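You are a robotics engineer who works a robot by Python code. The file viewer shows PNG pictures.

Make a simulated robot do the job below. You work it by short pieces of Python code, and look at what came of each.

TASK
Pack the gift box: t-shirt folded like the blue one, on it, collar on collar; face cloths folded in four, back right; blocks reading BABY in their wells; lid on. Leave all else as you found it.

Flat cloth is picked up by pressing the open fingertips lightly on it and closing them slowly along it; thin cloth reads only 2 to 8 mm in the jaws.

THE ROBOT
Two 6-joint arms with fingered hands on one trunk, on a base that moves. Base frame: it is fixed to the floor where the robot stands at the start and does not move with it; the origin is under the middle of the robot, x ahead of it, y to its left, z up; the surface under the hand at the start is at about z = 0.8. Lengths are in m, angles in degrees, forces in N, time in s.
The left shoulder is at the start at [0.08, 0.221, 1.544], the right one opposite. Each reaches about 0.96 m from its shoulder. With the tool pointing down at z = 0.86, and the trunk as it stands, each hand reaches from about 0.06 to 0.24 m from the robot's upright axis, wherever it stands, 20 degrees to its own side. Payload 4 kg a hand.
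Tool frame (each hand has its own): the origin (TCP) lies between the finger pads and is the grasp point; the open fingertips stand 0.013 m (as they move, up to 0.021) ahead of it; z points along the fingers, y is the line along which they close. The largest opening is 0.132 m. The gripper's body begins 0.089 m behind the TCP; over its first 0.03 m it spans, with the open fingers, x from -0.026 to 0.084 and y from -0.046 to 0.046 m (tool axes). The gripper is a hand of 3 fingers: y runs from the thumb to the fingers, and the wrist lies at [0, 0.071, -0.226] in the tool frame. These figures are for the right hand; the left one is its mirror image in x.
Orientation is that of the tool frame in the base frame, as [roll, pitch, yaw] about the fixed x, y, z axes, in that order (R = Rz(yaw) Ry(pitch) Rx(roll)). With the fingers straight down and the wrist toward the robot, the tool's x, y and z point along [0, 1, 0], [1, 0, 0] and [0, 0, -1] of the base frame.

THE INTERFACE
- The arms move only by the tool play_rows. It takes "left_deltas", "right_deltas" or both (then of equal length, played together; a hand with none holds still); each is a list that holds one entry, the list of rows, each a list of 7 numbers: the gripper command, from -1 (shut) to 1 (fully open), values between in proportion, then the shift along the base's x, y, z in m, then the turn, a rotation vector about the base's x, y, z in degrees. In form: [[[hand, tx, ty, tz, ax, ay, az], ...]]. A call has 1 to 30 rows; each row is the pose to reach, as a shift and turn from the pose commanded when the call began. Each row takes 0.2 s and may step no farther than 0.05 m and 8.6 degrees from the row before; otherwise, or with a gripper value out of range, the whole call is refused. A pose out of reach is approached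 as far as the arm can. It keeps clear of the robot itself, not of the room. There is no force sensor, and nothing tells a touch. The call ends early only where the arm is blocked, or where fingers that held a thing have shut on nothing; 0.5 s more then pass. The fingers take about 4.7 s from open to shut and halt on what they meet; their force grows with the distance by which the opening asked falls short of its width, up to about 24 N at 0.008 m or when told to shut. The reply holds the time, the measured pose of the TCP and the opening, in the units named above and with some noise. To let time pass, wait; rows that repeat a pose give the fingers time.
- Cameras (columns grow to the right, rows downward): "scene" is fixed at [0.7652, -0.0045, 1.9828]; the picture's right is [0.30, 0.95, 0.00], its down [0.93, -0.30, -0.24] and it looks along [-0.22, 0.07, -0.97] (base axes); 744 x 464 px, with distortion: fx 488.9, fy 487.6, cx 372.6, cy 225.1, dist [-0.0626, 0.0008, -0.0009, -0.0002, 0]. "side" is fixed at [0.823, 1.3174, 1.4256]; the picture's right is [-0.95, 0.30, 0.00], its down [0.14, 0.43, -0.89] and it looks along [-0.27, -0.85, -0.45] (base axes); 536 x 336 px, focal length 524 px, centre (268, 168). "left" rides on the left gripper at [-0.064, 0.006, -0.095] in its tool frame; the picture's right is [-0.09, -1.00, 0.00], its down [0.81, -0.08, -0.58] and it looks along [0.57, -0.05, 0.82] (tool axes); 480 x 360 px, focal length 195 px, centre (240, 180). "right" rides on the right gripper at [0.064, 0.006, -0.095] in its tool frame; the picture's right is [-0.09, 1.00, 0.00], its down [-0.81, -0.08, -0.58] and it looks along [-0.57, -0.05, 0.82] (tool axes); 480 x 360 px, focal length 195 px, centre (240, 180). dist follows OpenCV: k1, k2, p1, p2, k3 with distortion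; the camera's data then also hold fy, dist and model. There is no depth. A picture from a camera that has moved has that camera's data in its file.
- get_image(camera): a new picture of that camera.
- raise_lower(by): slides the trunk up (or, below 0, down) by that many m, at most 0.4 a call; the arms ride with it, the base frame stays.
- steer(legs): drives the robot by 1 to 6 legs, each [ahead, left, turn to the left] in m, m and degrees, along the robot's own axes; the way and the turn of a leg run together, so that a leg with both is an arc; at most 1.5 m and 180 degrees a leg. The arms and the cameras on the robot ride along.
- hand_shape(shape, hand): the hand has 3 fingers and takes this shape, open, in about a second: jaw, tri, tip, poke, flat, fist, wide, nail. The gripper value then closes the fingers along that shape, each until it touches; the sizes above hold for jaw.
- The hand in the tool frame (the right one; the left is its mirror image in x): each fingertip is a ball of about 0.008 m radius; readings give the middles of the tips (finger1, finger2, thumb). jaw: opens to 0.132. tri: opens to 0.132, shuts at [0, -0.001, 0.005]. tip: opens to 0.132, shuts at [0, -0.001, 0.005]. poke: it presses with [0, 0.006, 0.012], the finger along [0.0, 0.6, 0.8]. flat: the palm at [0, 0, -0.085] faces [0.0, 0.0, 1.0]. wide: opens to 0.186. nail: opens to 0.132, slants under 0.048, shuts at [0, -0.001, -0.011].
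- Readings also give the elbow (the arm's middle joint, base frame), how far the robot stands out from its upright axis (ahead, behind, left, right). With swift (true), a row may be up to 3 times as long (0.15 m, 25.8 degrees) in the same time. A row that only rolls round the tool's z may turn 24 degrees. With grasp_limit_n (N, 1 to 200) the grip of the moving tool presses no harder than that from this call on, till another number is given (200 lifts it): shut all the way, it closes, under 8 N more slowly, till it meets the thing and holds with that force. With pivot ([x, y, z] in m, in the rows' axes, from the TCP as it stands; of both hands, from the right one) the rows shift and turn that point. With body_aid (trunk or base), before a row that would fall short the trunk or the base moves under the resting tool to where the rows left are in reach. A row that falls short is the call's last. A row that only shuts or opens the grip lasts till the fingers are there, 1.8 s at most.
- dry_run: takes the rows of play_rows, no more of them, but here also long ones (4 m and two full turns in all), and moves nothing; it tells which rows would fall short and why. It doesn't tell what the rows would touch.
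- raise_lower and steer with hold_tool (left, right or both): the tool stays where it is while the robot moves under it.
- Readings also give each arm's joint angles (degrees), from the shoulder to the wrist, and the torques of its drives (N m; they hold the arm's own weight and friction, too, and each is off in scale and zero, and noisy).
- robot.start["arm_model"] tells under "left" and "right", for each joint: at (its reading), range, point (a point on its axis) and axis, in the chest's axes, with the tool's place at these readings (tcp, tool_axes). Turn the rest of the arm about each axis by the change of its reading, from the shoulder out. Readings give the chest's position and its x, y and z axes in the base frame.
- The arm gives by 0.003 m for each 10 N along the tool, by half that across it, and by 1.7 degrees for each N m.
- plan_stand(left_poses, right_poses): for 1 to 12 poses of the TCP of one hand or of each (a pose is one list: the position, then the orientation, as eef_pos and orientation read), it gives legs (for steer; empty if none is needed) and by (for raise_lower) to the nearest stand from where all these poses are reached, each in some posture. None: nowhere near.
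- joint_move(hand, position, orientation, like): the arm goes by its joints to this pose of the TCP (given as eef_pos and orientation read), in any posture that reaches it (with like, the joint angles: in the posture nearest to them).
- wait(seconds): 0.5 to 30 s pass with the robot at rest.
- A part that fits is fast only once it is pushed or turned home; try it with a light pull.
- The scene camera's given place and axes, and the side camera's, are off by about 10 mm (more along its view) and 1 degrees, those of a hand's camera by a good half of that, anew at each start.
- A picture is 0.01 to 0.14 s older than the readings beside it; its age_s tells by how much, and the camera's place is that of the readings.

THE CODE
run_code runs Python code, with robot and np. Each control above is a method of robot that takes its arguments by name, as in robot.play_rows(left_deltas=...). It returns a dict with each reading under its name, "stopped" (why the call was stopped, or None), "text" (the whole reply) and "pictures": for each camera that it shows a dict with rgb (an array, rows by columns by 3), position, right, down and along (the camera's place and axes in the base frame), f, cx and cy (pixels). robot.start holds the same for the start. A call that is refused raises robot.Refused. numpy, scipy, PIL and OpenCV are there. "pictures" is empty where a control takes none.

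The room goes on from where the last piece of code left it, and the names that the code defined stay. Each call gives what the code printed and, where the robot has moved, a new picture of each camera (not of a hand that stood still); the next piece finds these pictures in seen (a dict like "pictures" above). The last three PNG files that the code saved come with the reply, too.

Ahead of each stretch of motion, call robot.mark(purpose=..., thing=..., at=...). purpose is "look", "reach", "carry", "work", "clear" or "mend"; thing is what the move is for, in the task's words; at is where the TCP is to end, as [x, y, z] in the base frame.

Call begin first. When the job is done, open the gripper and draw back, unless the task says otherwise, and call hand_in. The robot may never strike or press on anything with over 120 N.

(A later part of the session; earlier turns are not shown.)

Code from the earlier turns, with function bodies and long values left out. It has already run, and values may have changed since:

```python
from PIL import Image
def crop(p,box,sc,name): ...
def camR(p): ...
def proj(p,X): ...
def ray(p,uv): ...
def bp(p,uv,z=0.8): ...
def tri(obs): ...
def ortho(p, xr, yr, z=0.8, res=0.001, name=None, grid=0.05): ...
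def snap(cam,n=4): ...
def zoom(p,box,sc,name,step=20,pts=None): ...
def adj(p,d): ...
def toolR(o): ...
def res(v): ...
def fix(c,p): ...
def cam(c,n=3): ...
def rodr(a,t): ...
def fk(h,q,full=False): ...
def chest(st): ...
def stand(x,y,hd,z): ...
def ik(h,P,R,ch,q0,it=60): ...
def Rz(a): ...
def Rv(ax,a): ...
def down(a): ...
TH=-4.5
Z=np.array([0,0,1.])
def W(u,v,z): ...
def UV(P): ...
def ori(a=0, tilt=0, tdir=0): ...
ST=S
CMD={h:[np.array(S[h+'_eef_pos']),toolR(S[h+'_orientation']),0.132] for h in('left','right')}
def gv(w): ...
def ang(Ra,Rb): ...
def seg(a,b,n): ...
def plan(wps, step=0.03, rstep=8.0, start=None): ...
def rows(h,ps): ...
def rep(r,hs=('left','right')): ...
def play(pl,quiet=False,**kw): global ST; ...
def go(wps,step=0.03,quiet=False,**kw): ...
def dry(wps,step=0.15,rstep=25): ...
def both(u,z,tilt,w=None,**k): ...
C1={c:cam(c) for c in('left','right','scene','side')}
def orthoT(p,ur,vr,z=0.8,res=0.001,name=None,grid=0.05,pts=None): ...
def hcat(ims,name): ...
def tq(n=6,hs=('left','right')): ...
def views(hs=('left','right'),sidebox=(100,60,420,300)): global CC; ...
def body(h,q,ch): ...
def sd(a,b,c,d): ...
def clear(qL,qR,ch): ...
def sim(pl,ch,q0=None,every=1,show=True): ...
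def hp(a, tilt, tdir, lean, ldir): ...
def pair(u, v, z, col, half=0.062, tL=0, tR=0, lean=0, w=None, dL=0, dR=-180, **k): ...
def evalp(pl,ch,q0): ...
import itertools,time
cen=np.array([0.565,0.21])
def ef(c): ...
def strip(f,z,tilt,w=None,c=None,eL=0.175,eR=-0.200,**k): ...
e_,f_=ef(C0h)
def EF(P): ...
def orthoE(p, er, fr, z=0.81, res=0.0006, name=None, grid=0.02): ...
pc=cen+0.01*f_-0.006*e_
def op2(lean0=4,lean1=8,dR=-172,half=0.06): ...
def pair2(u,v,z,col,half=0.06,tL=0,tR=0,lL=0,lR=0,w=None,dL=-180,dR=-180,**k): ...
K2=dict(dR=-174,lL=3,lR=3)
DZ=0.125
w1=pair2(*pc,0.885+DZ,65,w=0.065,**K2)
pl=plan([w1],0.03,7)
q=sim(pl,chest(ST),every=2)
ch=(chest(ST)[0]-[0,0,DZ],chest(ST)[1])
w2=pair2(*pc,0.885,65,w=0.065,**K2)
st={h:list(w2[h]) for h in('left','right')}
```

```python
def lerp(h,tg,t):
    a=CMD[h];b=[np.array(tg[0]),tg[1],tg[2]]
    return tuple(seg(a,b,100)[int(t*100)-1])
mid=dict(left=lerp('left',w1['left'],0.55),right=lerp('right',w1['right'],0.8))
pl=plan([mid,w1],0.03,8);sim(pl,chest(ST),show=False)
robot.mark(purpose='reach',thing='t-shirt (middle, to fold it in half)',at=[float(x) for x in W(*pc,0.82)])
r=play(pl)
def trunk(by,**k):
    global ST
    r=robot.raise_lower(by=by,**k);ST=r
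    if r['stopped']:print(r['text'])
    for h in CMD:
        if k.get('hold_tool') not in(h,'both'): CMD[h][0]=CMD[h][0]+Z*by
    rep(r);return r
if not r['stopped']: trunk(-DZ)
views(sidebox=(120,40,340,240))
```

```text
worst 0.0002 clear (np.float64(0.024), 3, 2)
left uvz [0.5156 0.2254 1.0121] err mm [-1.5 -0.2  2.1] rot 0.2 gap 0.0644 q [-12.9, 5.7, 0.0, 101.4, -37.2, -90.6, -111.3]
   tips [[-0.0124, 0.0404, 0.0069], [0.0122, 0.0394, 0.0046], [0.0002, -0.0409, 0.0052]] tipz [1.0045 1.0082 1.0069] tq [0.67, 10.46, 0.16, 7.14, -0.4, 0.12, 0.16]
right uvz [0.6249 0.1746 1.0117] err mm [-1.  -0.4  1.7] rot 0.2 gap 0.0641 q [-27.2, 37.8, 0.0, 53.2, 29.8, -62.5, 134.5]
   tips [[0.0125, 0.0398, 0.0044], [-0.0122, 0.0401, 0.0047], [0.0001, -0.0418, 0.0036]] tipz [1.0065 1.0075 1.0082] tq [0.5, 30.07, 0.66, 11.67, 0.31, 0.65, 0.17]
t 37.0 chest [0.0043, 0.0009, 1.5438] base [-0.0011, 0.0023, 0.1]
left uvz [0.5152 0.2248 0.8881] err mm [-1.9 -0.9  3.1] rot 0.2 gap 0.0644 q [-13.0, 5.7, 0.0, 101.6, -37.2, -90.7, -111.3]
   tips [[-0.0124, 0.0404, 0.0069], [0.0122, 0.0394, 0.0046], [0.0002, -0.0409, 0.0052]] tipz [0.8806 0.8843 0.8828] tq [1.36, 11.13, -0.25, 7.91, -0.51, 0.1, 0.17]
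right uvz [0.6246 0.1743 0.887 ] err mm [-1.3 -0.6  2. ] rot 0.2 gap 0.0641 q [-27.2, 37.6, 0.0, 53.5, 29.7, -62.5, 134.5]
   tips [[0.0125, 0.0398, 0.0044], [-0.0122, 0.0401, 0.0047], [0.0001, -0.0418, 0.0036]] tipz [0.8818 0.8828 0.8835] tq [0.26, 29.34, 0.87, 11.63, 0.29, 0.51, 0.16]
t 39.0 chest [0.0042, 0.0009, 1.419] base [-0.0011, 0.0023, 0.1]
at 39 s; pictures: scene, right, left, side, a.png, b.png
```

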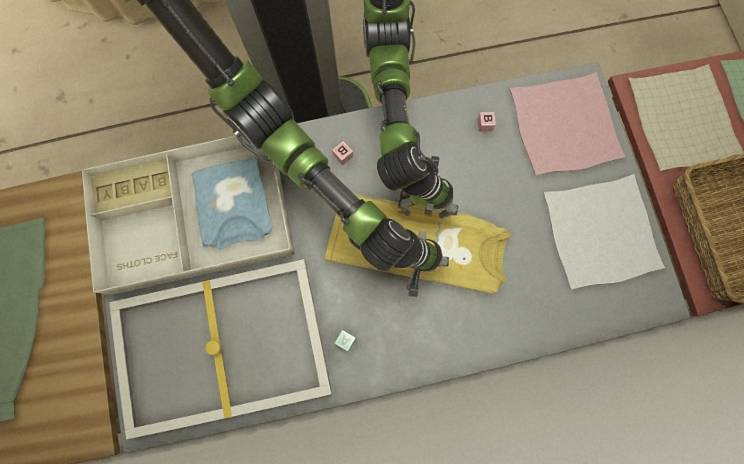

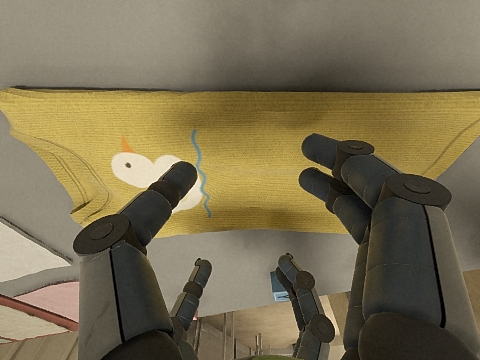

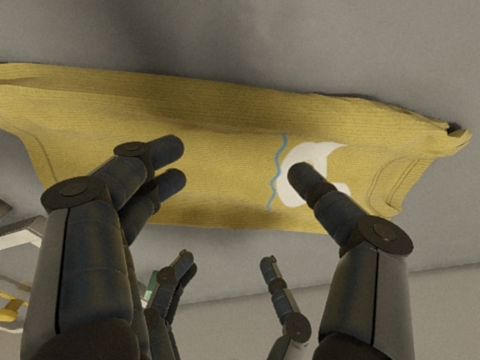

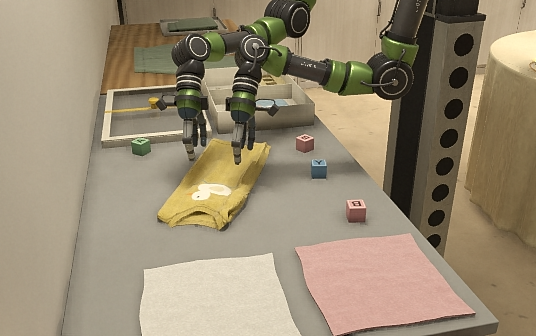

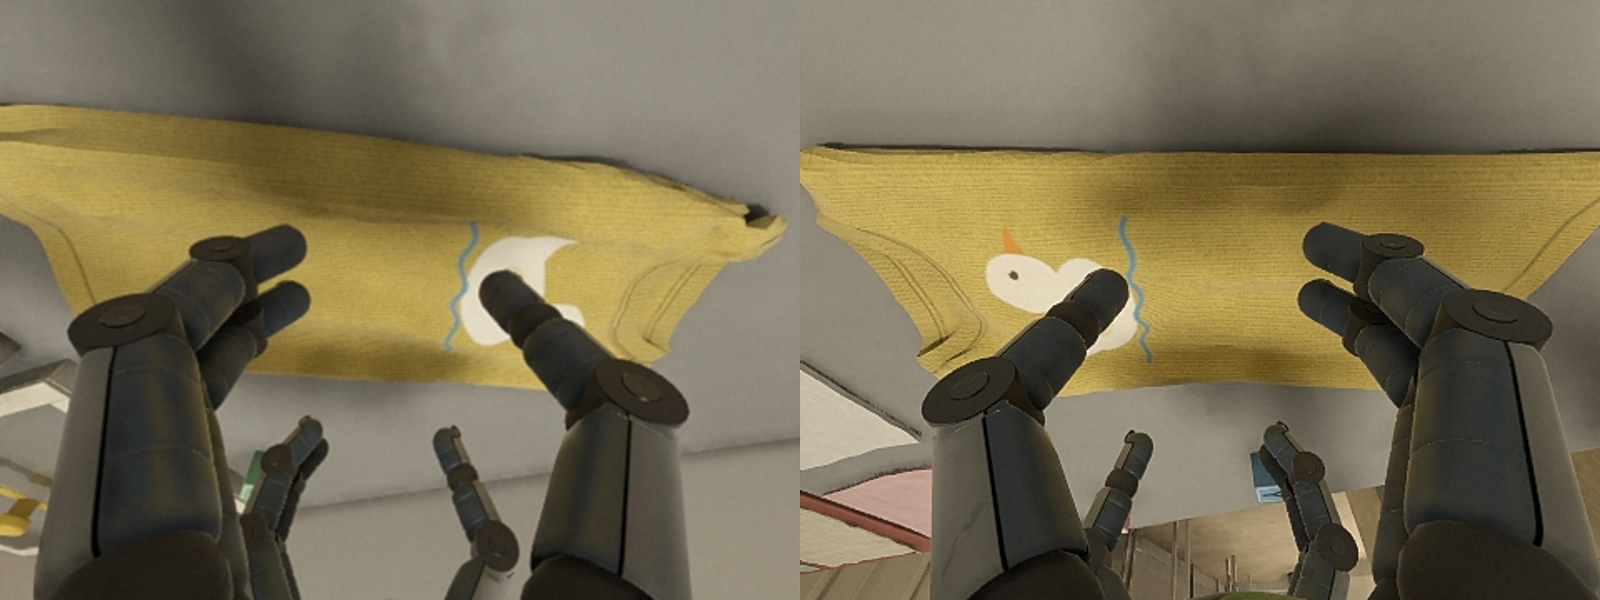

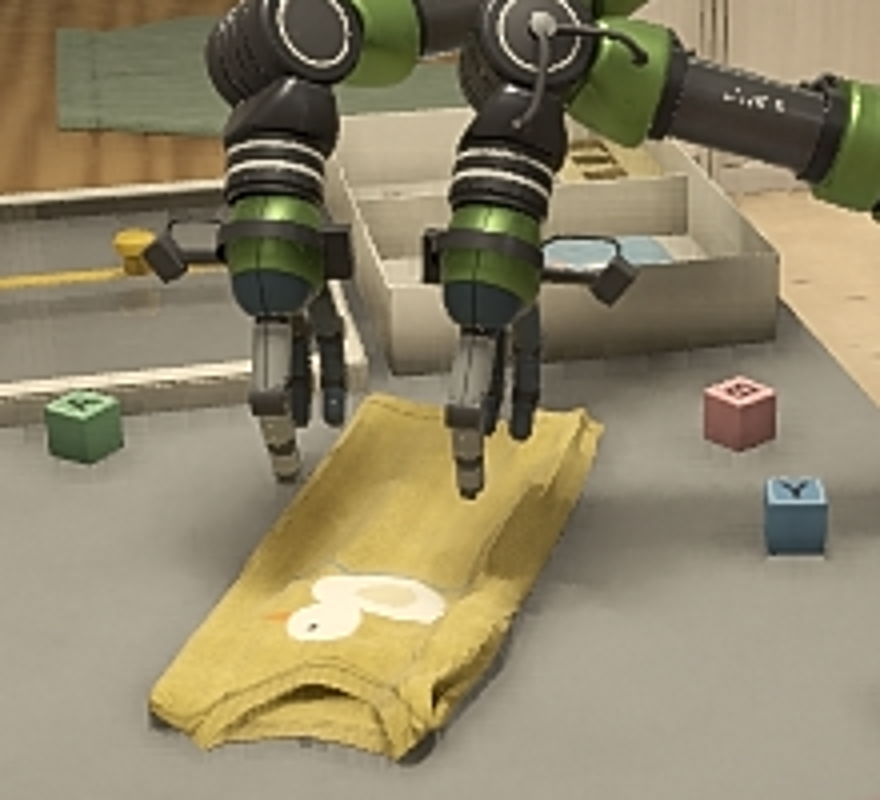

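```python
hcat([orthoE(CC[h],(-0.25,0.25),(-0.14,0.14),z=0.812) for h in('left','right')],'c.png')
r=go([pair2(*pc,0.835,65,**K2),pair2(*pc,0.8135,65,n=4,**K2)],step=0.02)
views(sidebox=(120,40,340,240))
```

```text
left uvz [0.5146 0.2247 0.8181] err mm [-2.6 -1.   4.6] rot 0.3 gap 0.0644 q [-12.9, 4.9, 0.0, 90.6, -37.5, -81.4, -104.3]
   tips [[-0.0116, 0.0396, 0.005], [0.0122, 0.0394, 0.0046], [0.0, -0.041, 0.0043]] tipz [0.8126 0.8143 0.8137] tq [1.06, 9.83, -0.45, 5.72, -0.02, 0.11, 0.28]
right uvz [0.6251 0.1751 0.818 ] err mm [-0.8  0.1  4.5] rot 0.3 gap 0.0644 q [-27.2, 43.5, 0.0, 30.8, 35.8, -48.4, 123.7]
   tips [[0.0118, 0.0404, 0.0045], [-0.0122, 0.0401, 0.0047], [0.0001, -0.0418, 0.0036]] tipz [0.8129 0.8139 0.8144] tq [0.38, 25.87, 0.62, 8.74, 0.04, 0.78, -0.18]
t 41.1 chest [0.0019, 0.0006, 1.4192] base [-0.0011, 0.0023, 0.1]
at 41 s; pictures: scene, right, left, side, c.png, a.png, b.png
```

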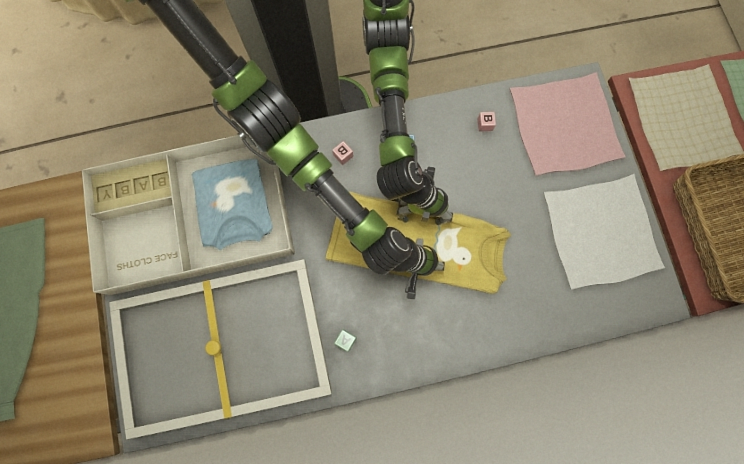

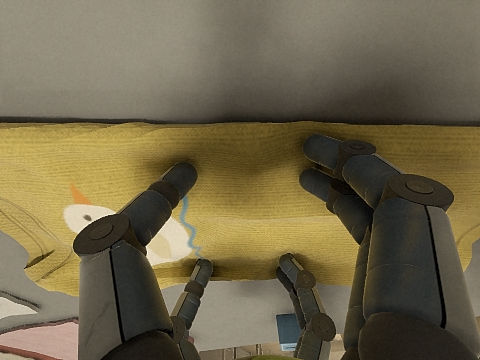

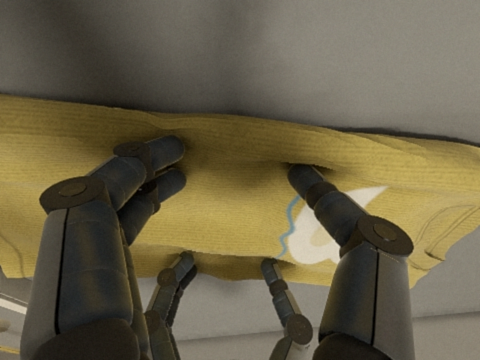

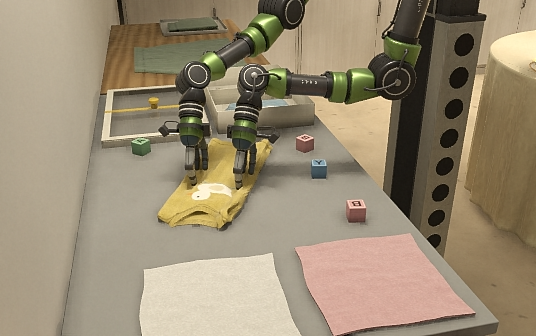

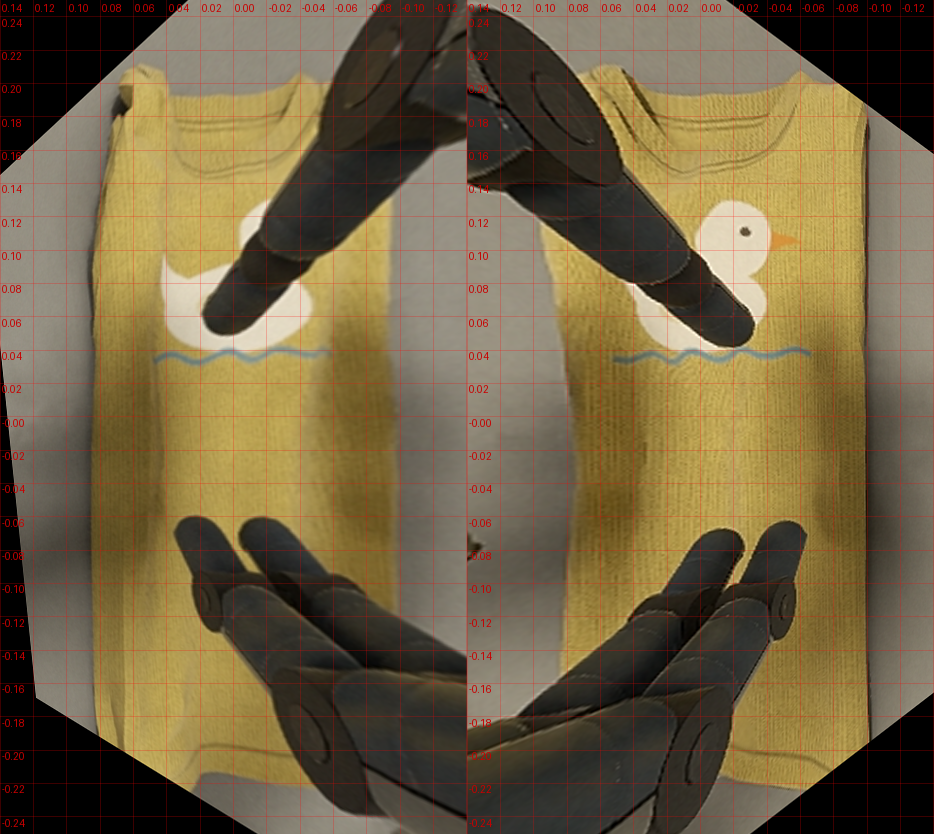

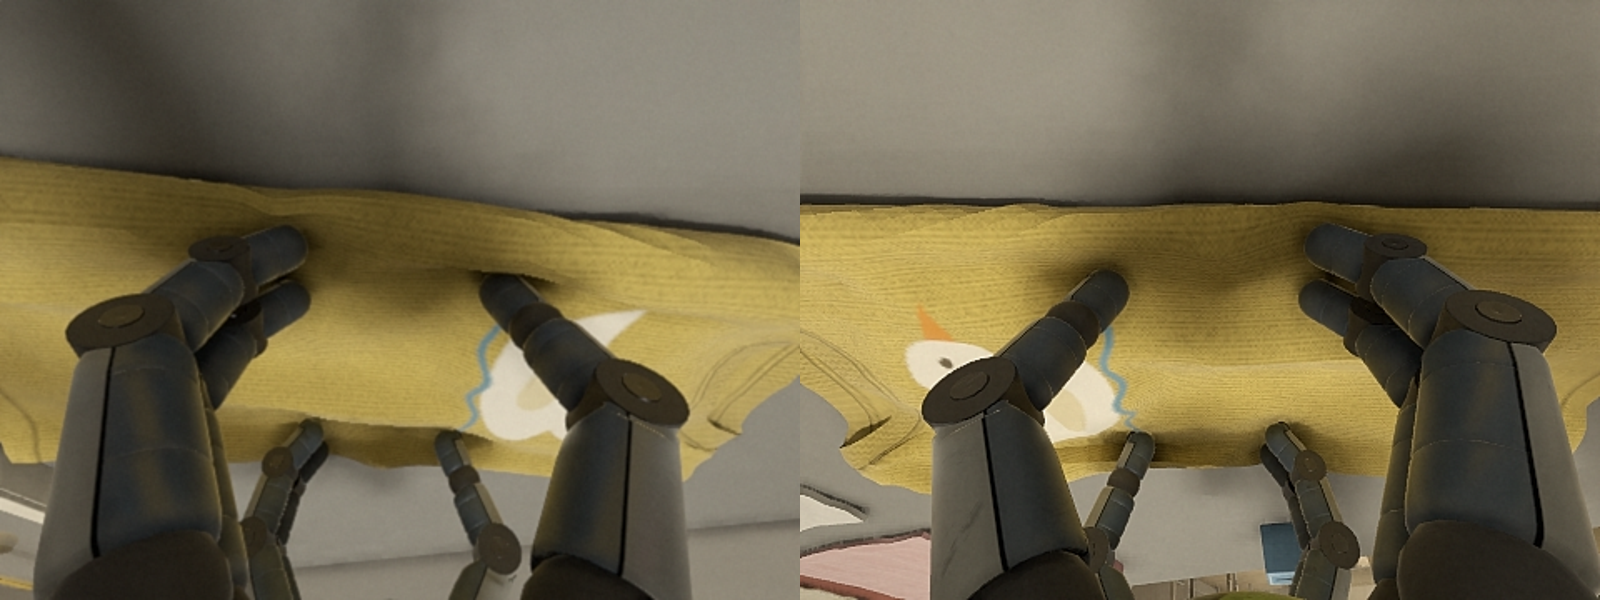

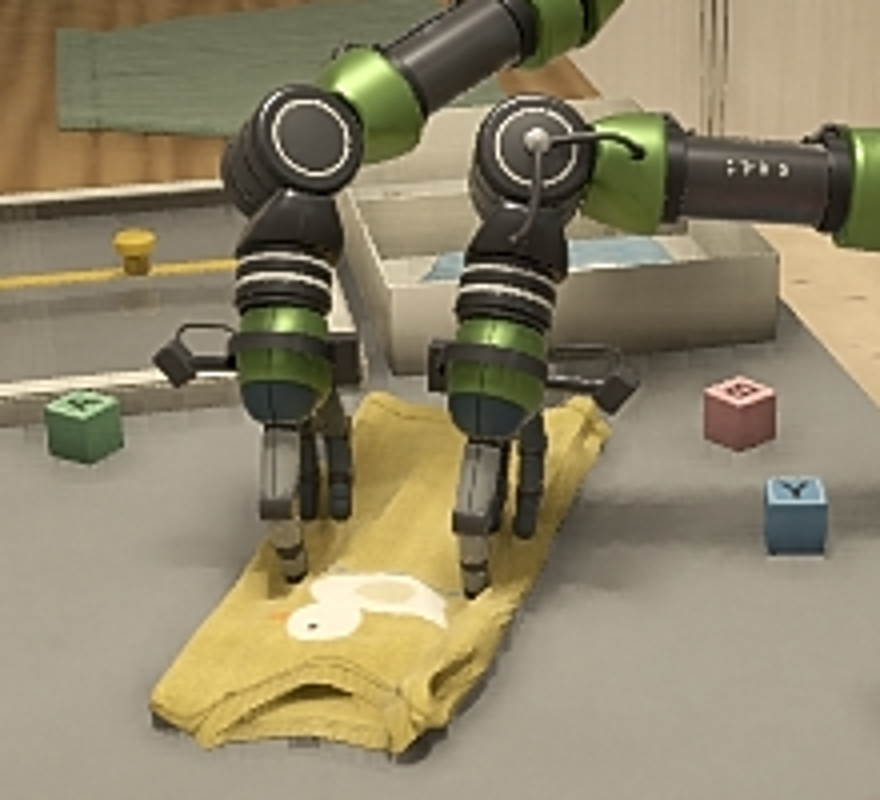

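```python
robot.mark(purpose='work',thing='t-shirt (fold in half)',at=[float(x) for x in W(*pc,1.05)])
r=go([pair2(*pc,0.8135,65,w=0.0,n=16,**K2)])
views(sidebox=(120,40,340,240))
```

```text
left uvz [0.5147 0.2248 0.8166] err mm [-2.5 -0.9  3.1] rot 0.2 gap 0.0145 q [-12.9, 4.8, 0.0, 90.6, -37.6, -81.3, -104.2]
   tips [[-0.0119, 0.0114, 0.0034], [0.0118, 0.0101, 0.0031], [0.0002, -0.0108, 0.0019]] tipz [0.8126 0.8142 0.8147] tq [0.83, 10.0, -0.7, 6.57, -0.4, 0.06, 0.2]
right uvz [0.6256 0.1743 0.8162] err mm [-0.4 -0.7  2.7] rot 0.2 gap 0.0145 q [-27.1, 43.2, 0.0, 31.1, 36.0, -48.4, 123.4]
   tips [[0.0116, 0.0108, 0.003], [-0.0125, 0.0116, 0.0035], [0.0002, -0.0089, 0.0002]] tipz [0.8126 0.8133 0.816 ] tq [0.13, 27.66, 0.48, 9.37, 0.26, 0.53, 0.07]
t 46.6 chest [0.003, 0.0006, 1.419] base [-0.0011, 0.0023, 0.1]
at 48 s; pictures: scene, right, left, side, a.png, b.png
```

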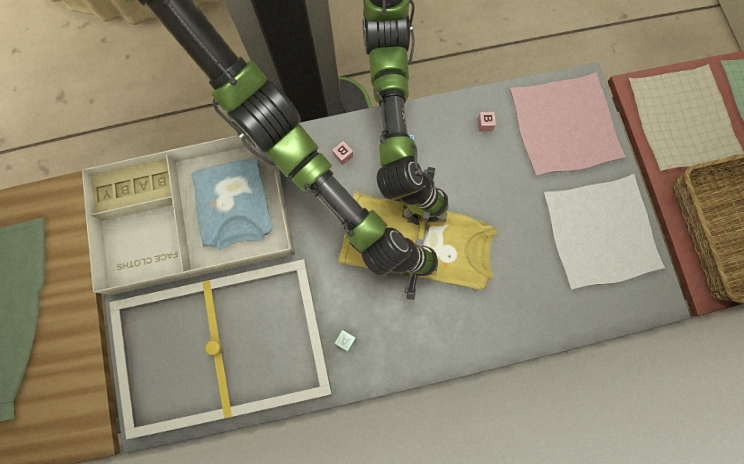

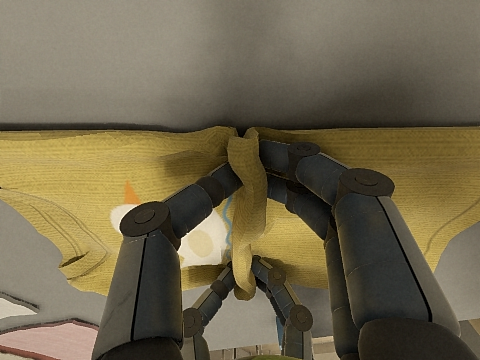

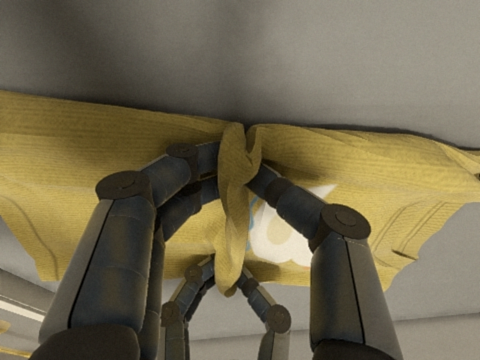

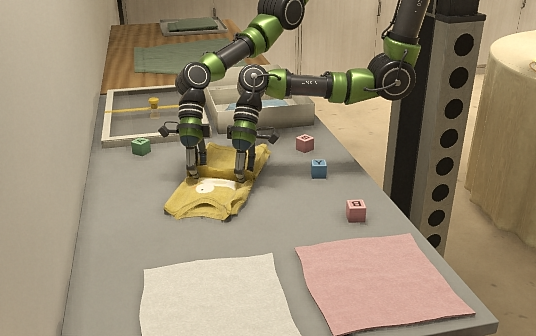

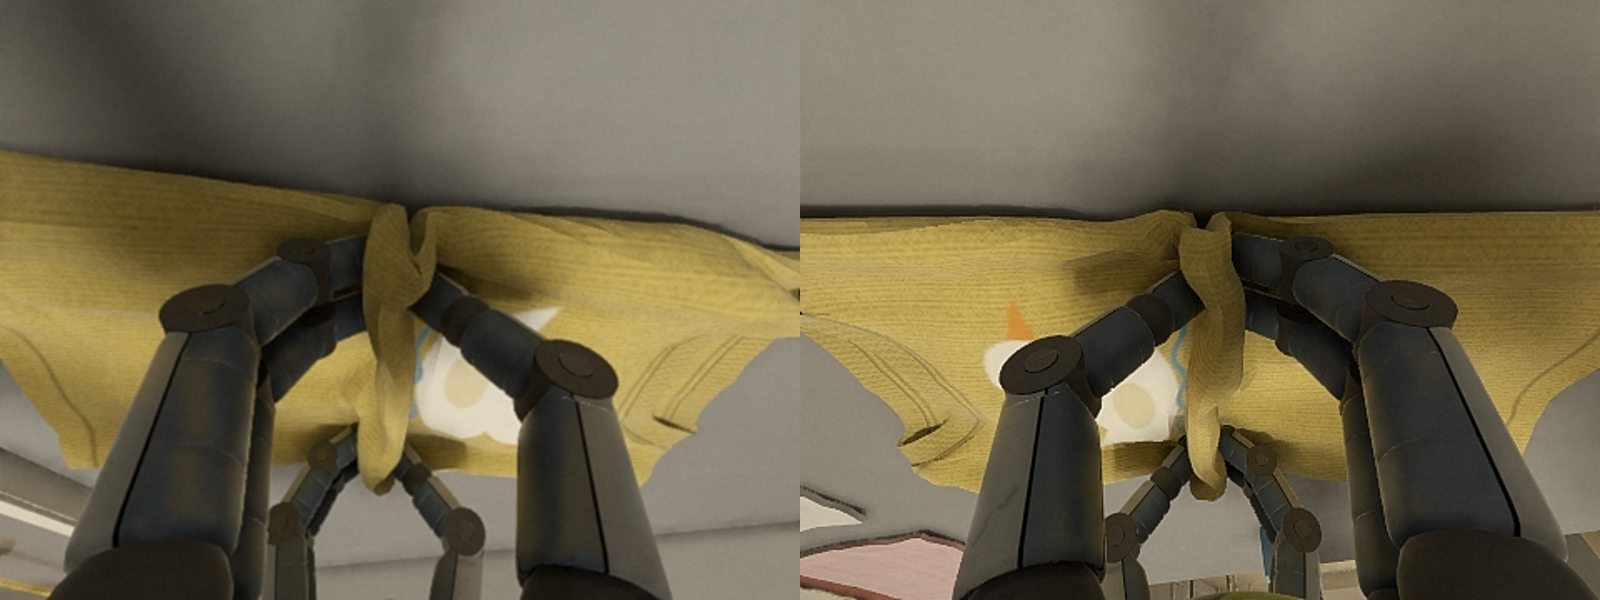

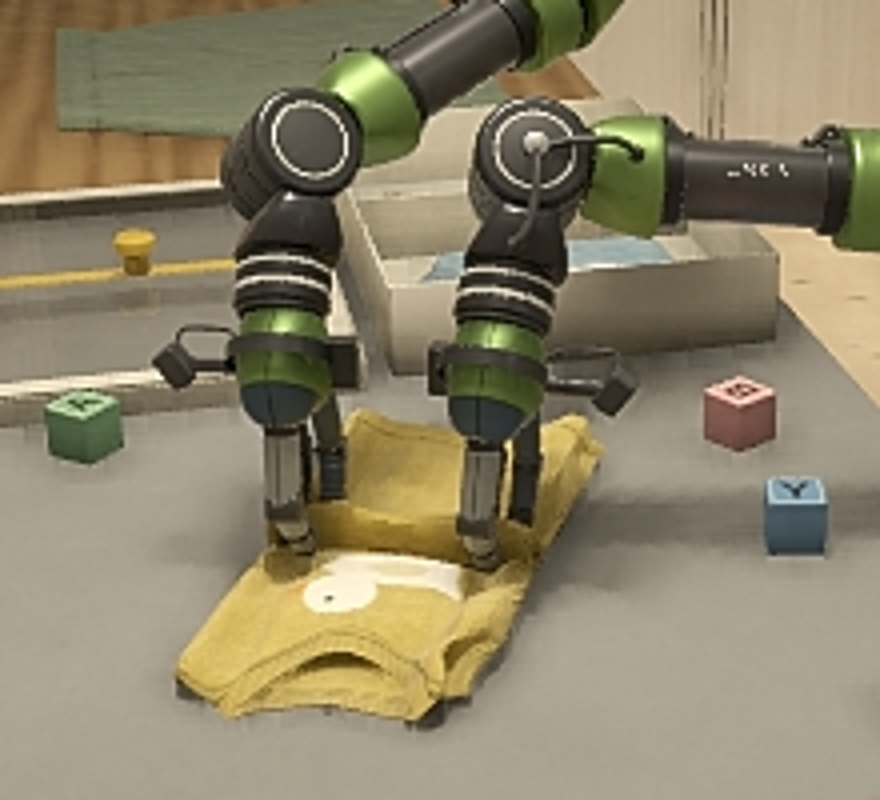

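```python
K3=dict(dR=-168,lL=5,lR=3)
a1=[pair2(*pc,0.86,65,**K2),pair2(*pc,0.96,65,**K2),pair2(pc[0]-0.012,pc[1]-0.02,1.05,62,dR=-172,lL=4,lR=3)]
a2=[pair2(0.53,0.05,1.09,42,**K3),pair2(0.50,-0.12,1.09,15,**K3),pair2(0.48,-0.228,1.085,0,**K3),pair2(0.48,-0.228,1.02,0,**K3),pair2(0.295,-0.228,0.85,0,**K3)]
sim(plan(a1+a2,0.05,12),chest(ST),every=3)
r=go(a1,step=0.02)
views(sidebox=(120,20,340,240))
```

```text
0  l [-13, 6, 96, -37, -87, -109] e0.000 dq5 r [-27, 40, 44, 32, -57, 130] e0.000 dq12 (np.float64(0.026), 3, 2)
3  l [-14, 12, 114, -38, -105, -123] e0.000 dq6 r [-26, 38, 72, 27, -79, 144] e0.000 dq9 (np.float64(0.024), 3, 2)
6  l [-22, 16, 121, -39, -112, -132] e0.000 dq4 r [-21, 31, 96, 25, -94, 154] e0.000 dq8 (np.float64(0.029), 3, 3)
9  l [-33, 19, 121, -36, -111, -136] e0.000 dq4 r [-10, 22, 116, 23, -102, 161] e0.000 dq7 (np.float64(0.03), 3, 3)
12  l [-44, 24, 112, -30, -105, -140] e0.000 dq3 r [6, 14, 129, 21, -106, 165] e0.000 dq6 (np.float64(0.032), 3, 3)
15  l [-52, 31, 99, -25, -97, -142] e0.000 dq5 r [22, 9, 134, 22, -107, 165] e0.000 dq6 (np.float64(0.031), 3, 3)
18  l [-54, 22, 97, -27, -88, -135] e0.000 dq5 r [24, -5, 132, 22, -91, 157] e0.000 dq7 (np.float64(0.034), 3, 3)
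21  l [-63, 10, 99, -31, -83, -123] e0.000 dq5 r [32, -24, 132, 27, -77, 143] e0.000 dq6 (np.float64(0.04), 3, 3)
23  l [-71, 4, 96, -35, -80, -112] e0.000 dq6 r [42, -34, 128, 34, -70, 127] e0.000 dq9 (np.float64(0.027), 3, 2)
worst 0.0001 clear (np.float64(0.02), 3, 2)
left uvz [0.5042 0.2081 1.0518] err mm [-2.3 -0.4  1.8] rot 0.2 gap 0.0139 q [-15.2, 14.2, 0.0, 120.5, -39.9, -111.5, -128.7]
   tips [[-0.0119, 0.0114, 0.0034], [0.0118, 0.0101, 0.0031], [0.0002, -0.0108, 0.0019]] tipz [1.0476 1.0496 1.0499] tq [0.33, 13.71, -0.69, 6.78, -0.28, 0.32, 0.13]
right uvz [0.6116 0.1514 1.051 ] err mm [-0.9 -0.8  1. ] rot 0.1 gap 0.0136 q [-26.0, 37.7, 0.0, 81.2, 26.2, -87.2, 147.8]
   tips [[0.0116, 0.0108, 0.003], [-0.0125, 0.0116, 0.0035], [0.0002, -0.0089, 0.0002]] tipz [1.0474 1.0481 1.0508] tq [0.72, 30.44, 0.63, 11.75, 0.26, 0.61, 0.15]
t 53.7 chest [0.0042, 0.0007, 1.4189] base [-0.0011, 0.0023, 0.1]
at 55 s; pictures: scene, right, left, side, a.png, b.png
```

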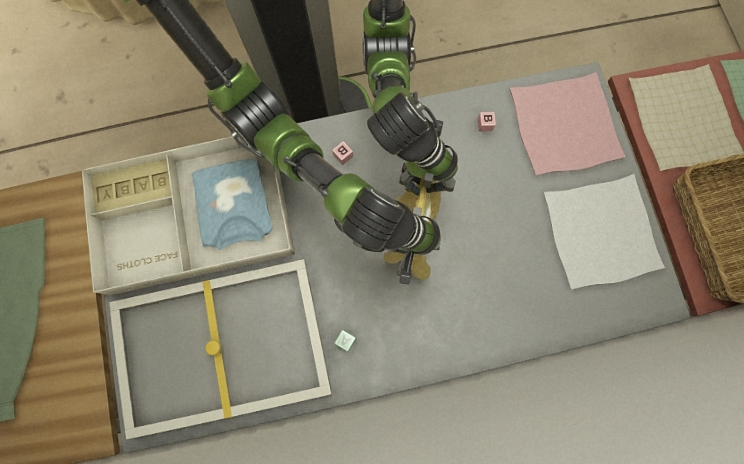

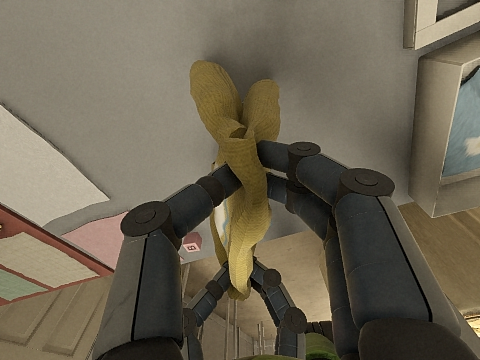

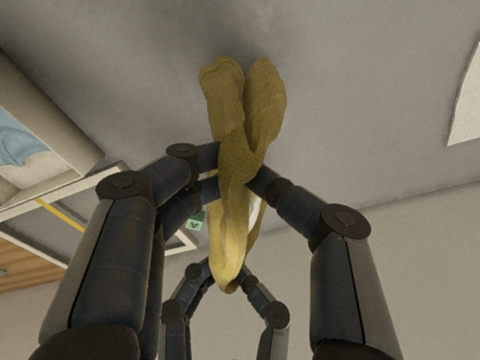

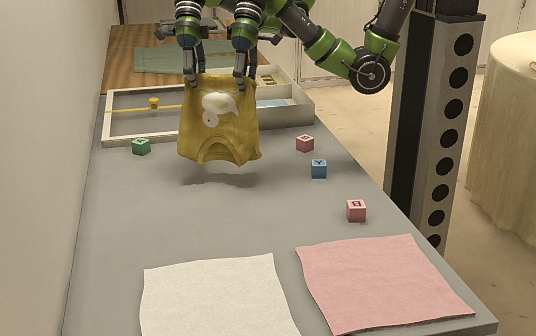

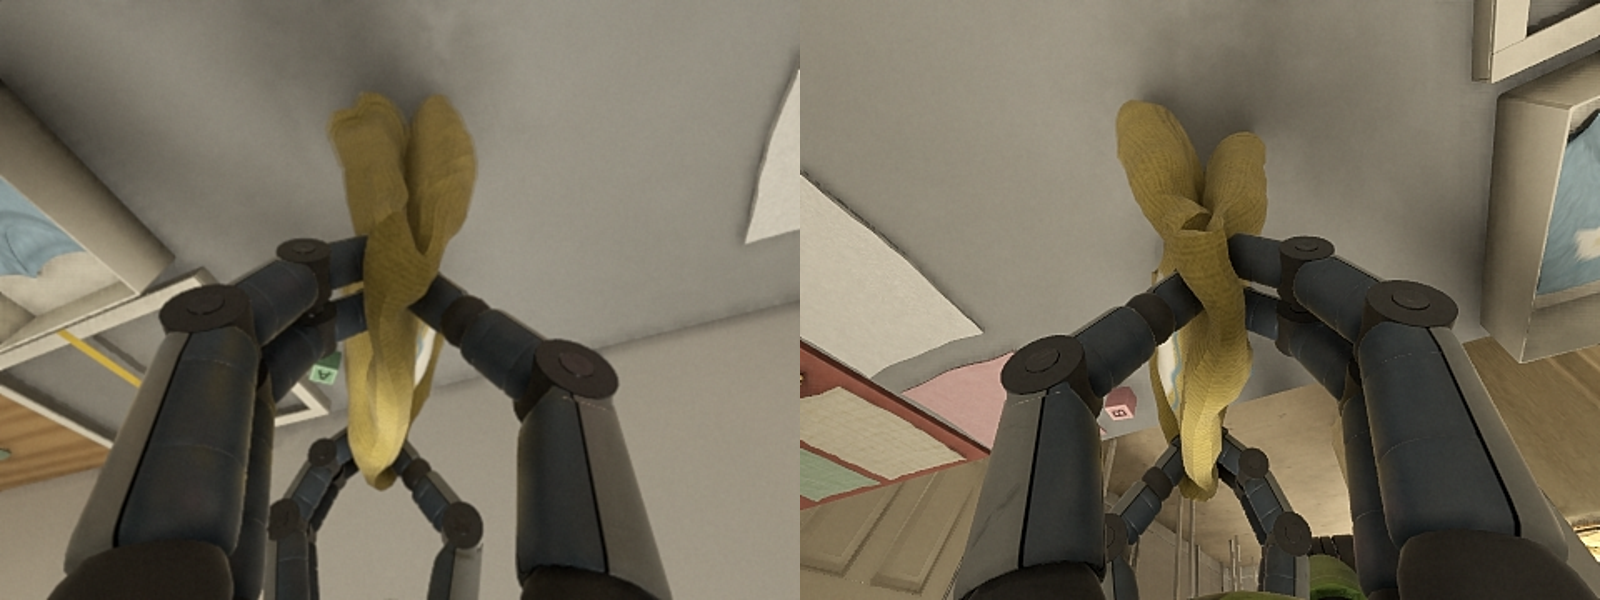

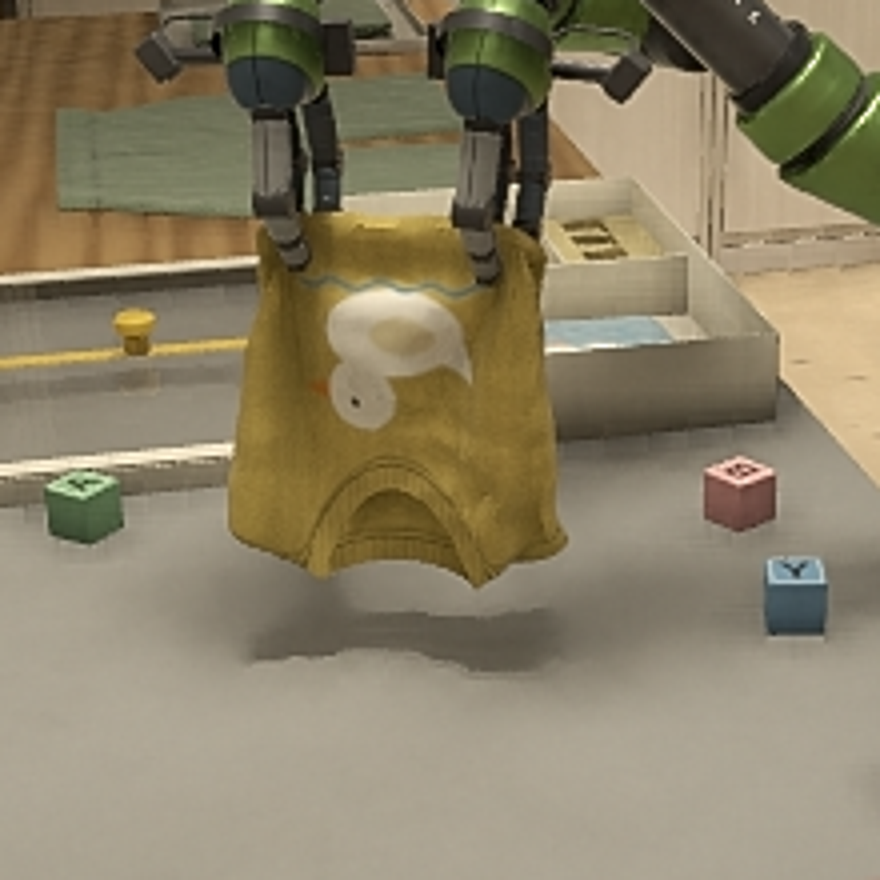

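```python
def onplane(p,uv,P,n):
    d=ray(p,uv);t=((P-p['position'])@n)/(d@n);return p['position']+d*t[:,None]
mid=(CMD['left'][0]+CMD['right'][0])/2;nn=Rz(TH+62)@[1,0,0];ll=Rz(TH+62-90)@[1,0,0]
X=onplane(CC['side'],[(177,154),(261.5,155),(199.5,164),(239.5,166.5),(184,78),(255,83),(218,160)],mid+0.022*nn,nn)
print(np.c_[(X-mid)@ll,X[:,2]-mid[2]])
zoom(CC['side'],(160,60,280,180),9,'a.png',step=10)
hcat([Image.fromarray(CC[h]['rgb']).crop((160,40,320,200)).resize((800,800),Image.BICUBIC) for h in('left','right')],'b.png')
```

```text
[[ 0.1131 -0.1909]
 [-0.1099 -0.1683]
 [ 0.0536 -0.2121]
 [-0.0528 -0.2064]
 [ 0.0767  0.0109]
 [-0.0969  0.0115]
 [ 0.0031 -0.195 ]]
at 55 s; pictures: a.png, b.png
```

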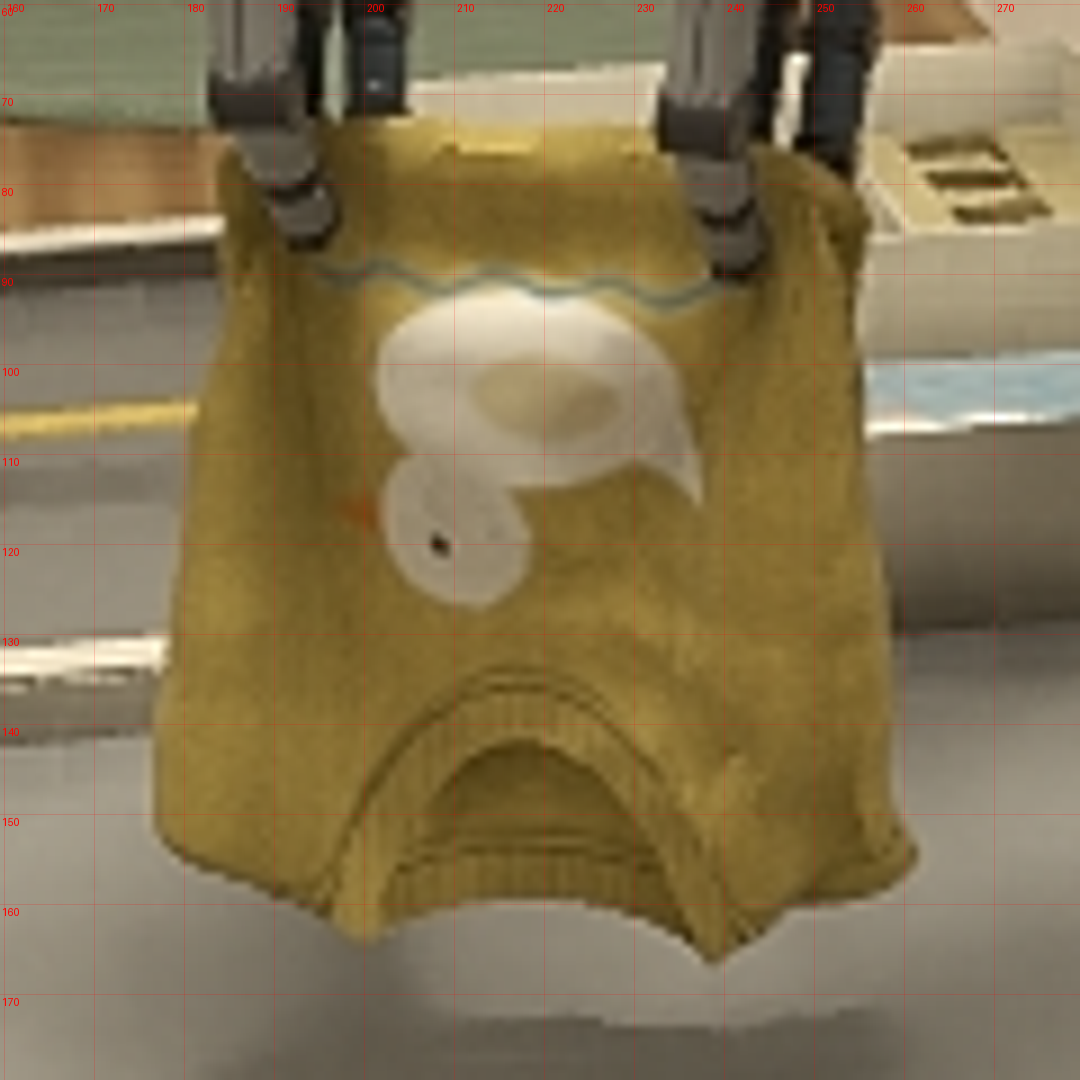

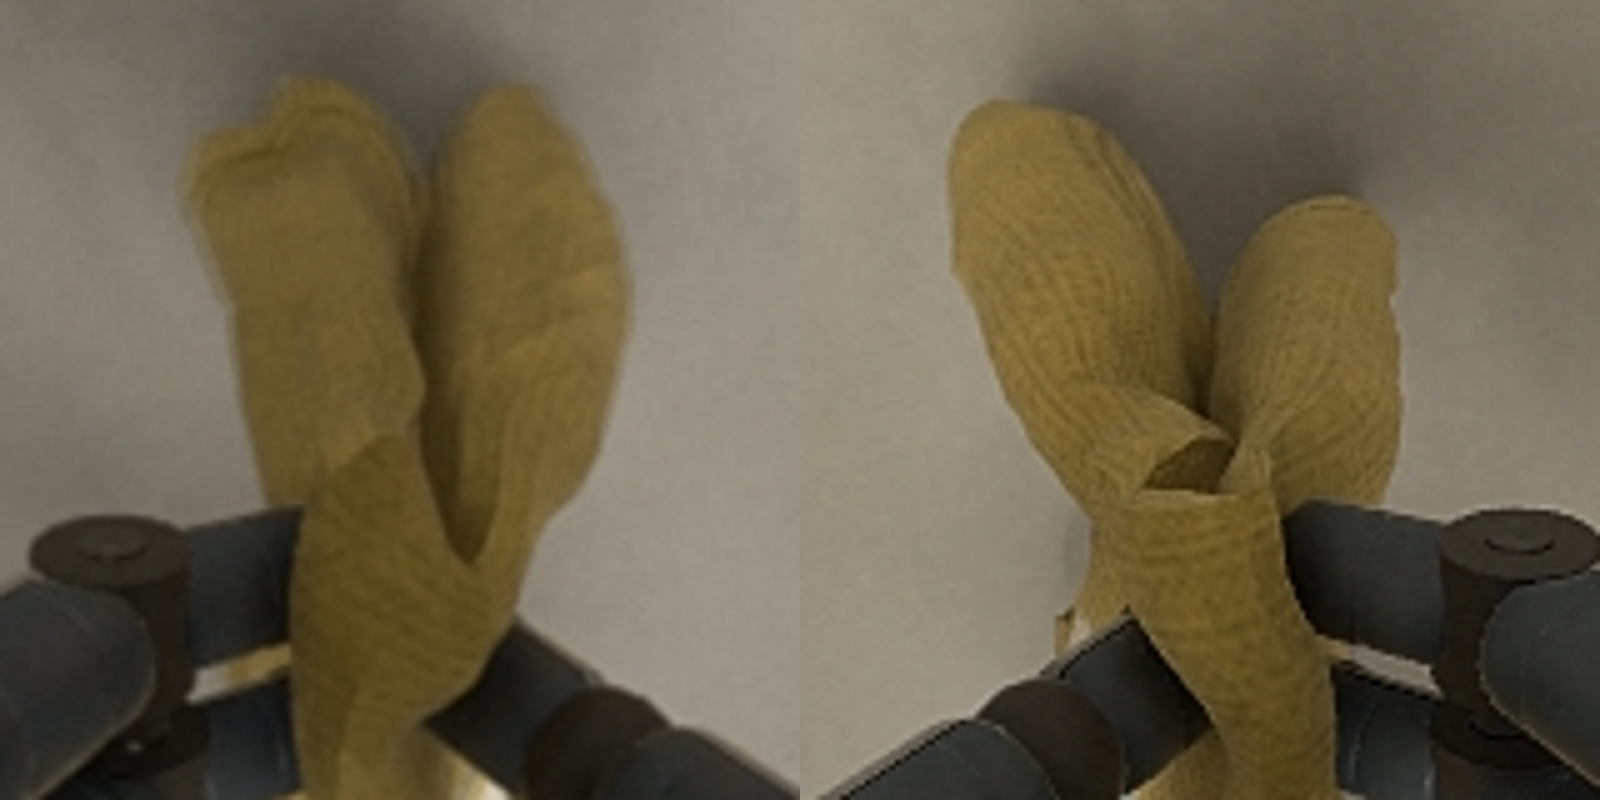

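```python
robot.mark(purpose='carry',thing='t-shirt onto the blue one',at=[float(x) for x in W(0.285,-0.228,0.85)])
a2=[pair2(0.535,0.08,1.092,46,**K3),pair2(0.50,-0.12,1.095,15,**K3),pair2(0.485,-0.21,1.092,2,**K3),pair2(0.482,-0.227,1.075,0,n=2,**K3)]
sim(plan(a2,0.05,12),chest(ST),show=False)
r=go(a2,step=0.022)
views(sidebox=(150,0,350,160))
```

```text
worst 0.0 clear (np.float64(0.028), 3, 3)
left uvz [ 0.4796 -0.1689  1.0772] err mm [-2.4 -1.9  2.2] rot 0.2 gap 0.0136 q [-51.9, 30.0, 0.0, 99.7, -25.5, -96.5, -141.3]
   tips [[-0.0109, 0.0115, 0.0046], [0.0123, 0.0105, 0.0036], [0.0004, -0.0107, 0.0008]] tipz [1.0717 1.0747 1.0764] tq [0.8, 18.69, -0.64, 7.44, -0.3, 0.43, 0.21]
right uvz [ 0.4804 -0.2878  1.0759] err mm [-1.6 -0.8  0.9] rot 0.4 gap 0.0136 q [21.9, 8.1, 0.0, 134.7, 21.2, -105.9, 164.5]
   tips [[0.0116, 0.0108, 0.003], [-0.0125, 0.0116, 0.0035], [0.0002, -0.0089, 0.0002]] tipz [1.0723 1.073  1.0757] tq [-0.14, 13.2, 1.08, 10.07, 0.05, 0.78, 0.23]
t 61.3 chest [0.003, -0.002, 1.419] base [-0.0011, 0.0023, 0.1]
at 61 s; pictures: scene, right, left, side, a.png, b.png
```

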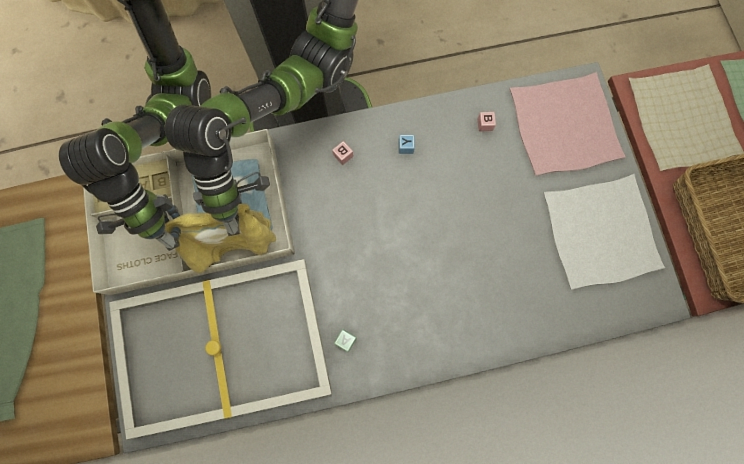

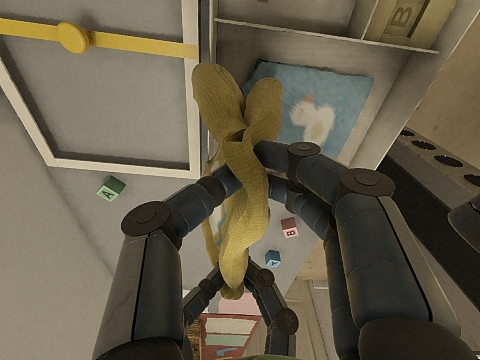

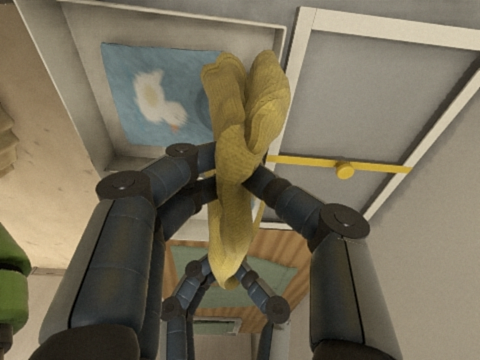

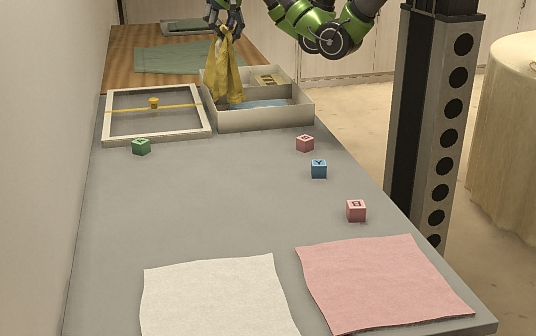

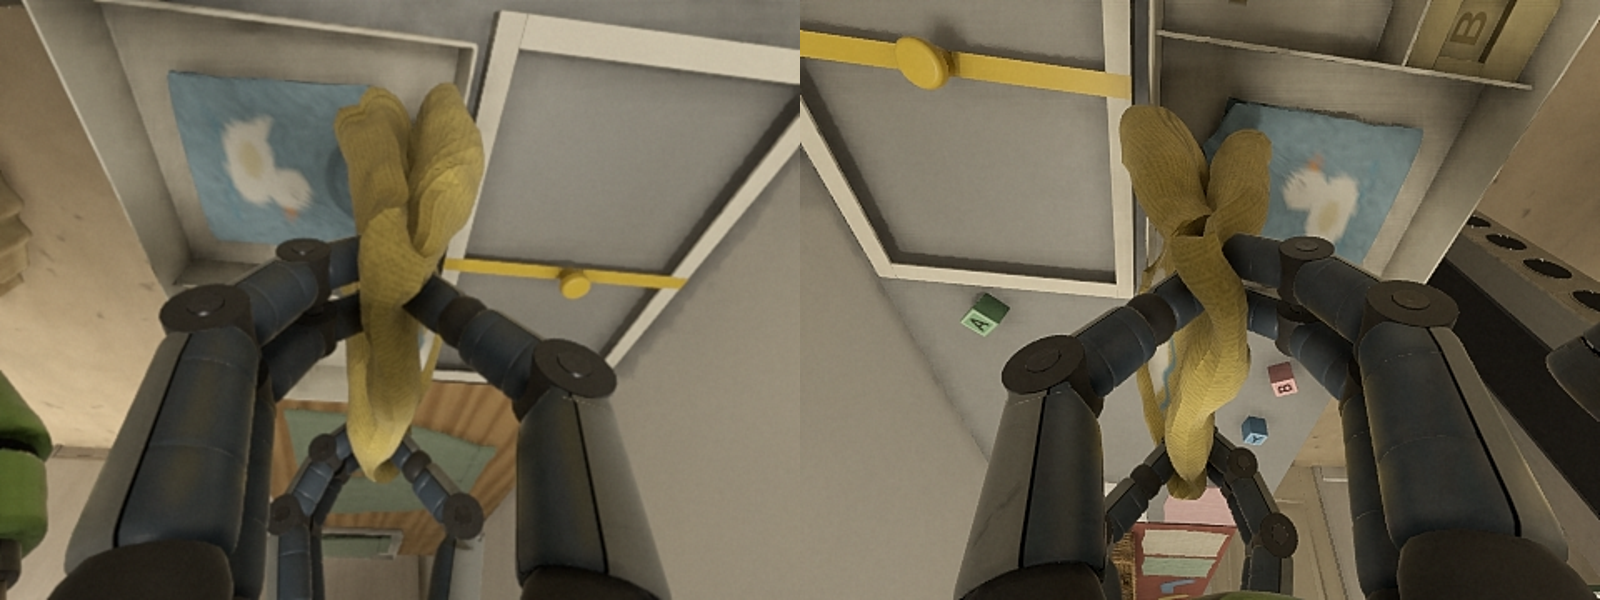

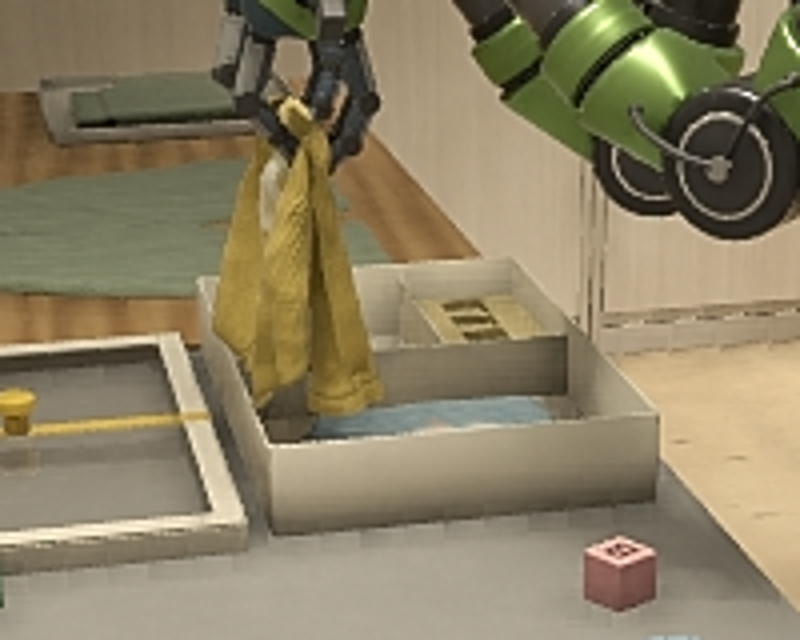

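```python
C2=dict(CC)
for nm,o in (('blueNL',[(CC['left'],(101,42)),(C1['scene'],(256.5,158.5))]),('blueNR',[(CC['right'],(373.5,77)),(C1['scene'],(191.5,172))]),('blueFR',[(CC['right'],(258,59)),(C1['scene'],(202,245))]),
  ('beak',[(CC['right'],(310,96)),(CC['left'],(175,129)),(C1['scene'],(213.5,204))]),
  ('colR corner',[(CC['right'],(195,66)),(CC['side'],(203.5,82)),(CC['scene'],(197,273))]),
  ('hemL',[(CC['left'],(202,69)),(CC['side'],(245.5,99))])):
    X,rs=tri(o);print(nm,UV(X),rs)
zoom(CC['scene'],(150,180,310,290),8,'a.png',step=10)
zoom(CC['side'],(190,20,280,130),9,'b.png',step=10)
```

```text
blueNL [ 0.281  -0.1446  0.8353] [array([ 0. , -0.2]), array([-0.1,  0.1])]
blueNR [ 0.2683 -0.3174  0.8122] [array([-0.6,  0.1]), array([-0.2, -0.2])]
blueFR [ 0.4595 -0.3209  0.8018] [array([-0.5, -0.3]), array([ 0.1, -0.3])]
beak [ 0.363  -0.2768  0.8122] [array([-1.2,  0.3]), array([ 0.3, -0.9]), array([-1.2, -0.8])]
colR corner [ 0.5438 -0.3136  0.8967] [array([-1.6,  0.2]), array([-0.1,  0.4]), array([-0.6, -1. ])]
hemL [ 0.4306 -0.1545  0.8832] [array([1.7, 0.4]), array([ 0.7, -0.1])]
at 61 s; pictures: a.png, b.png
```

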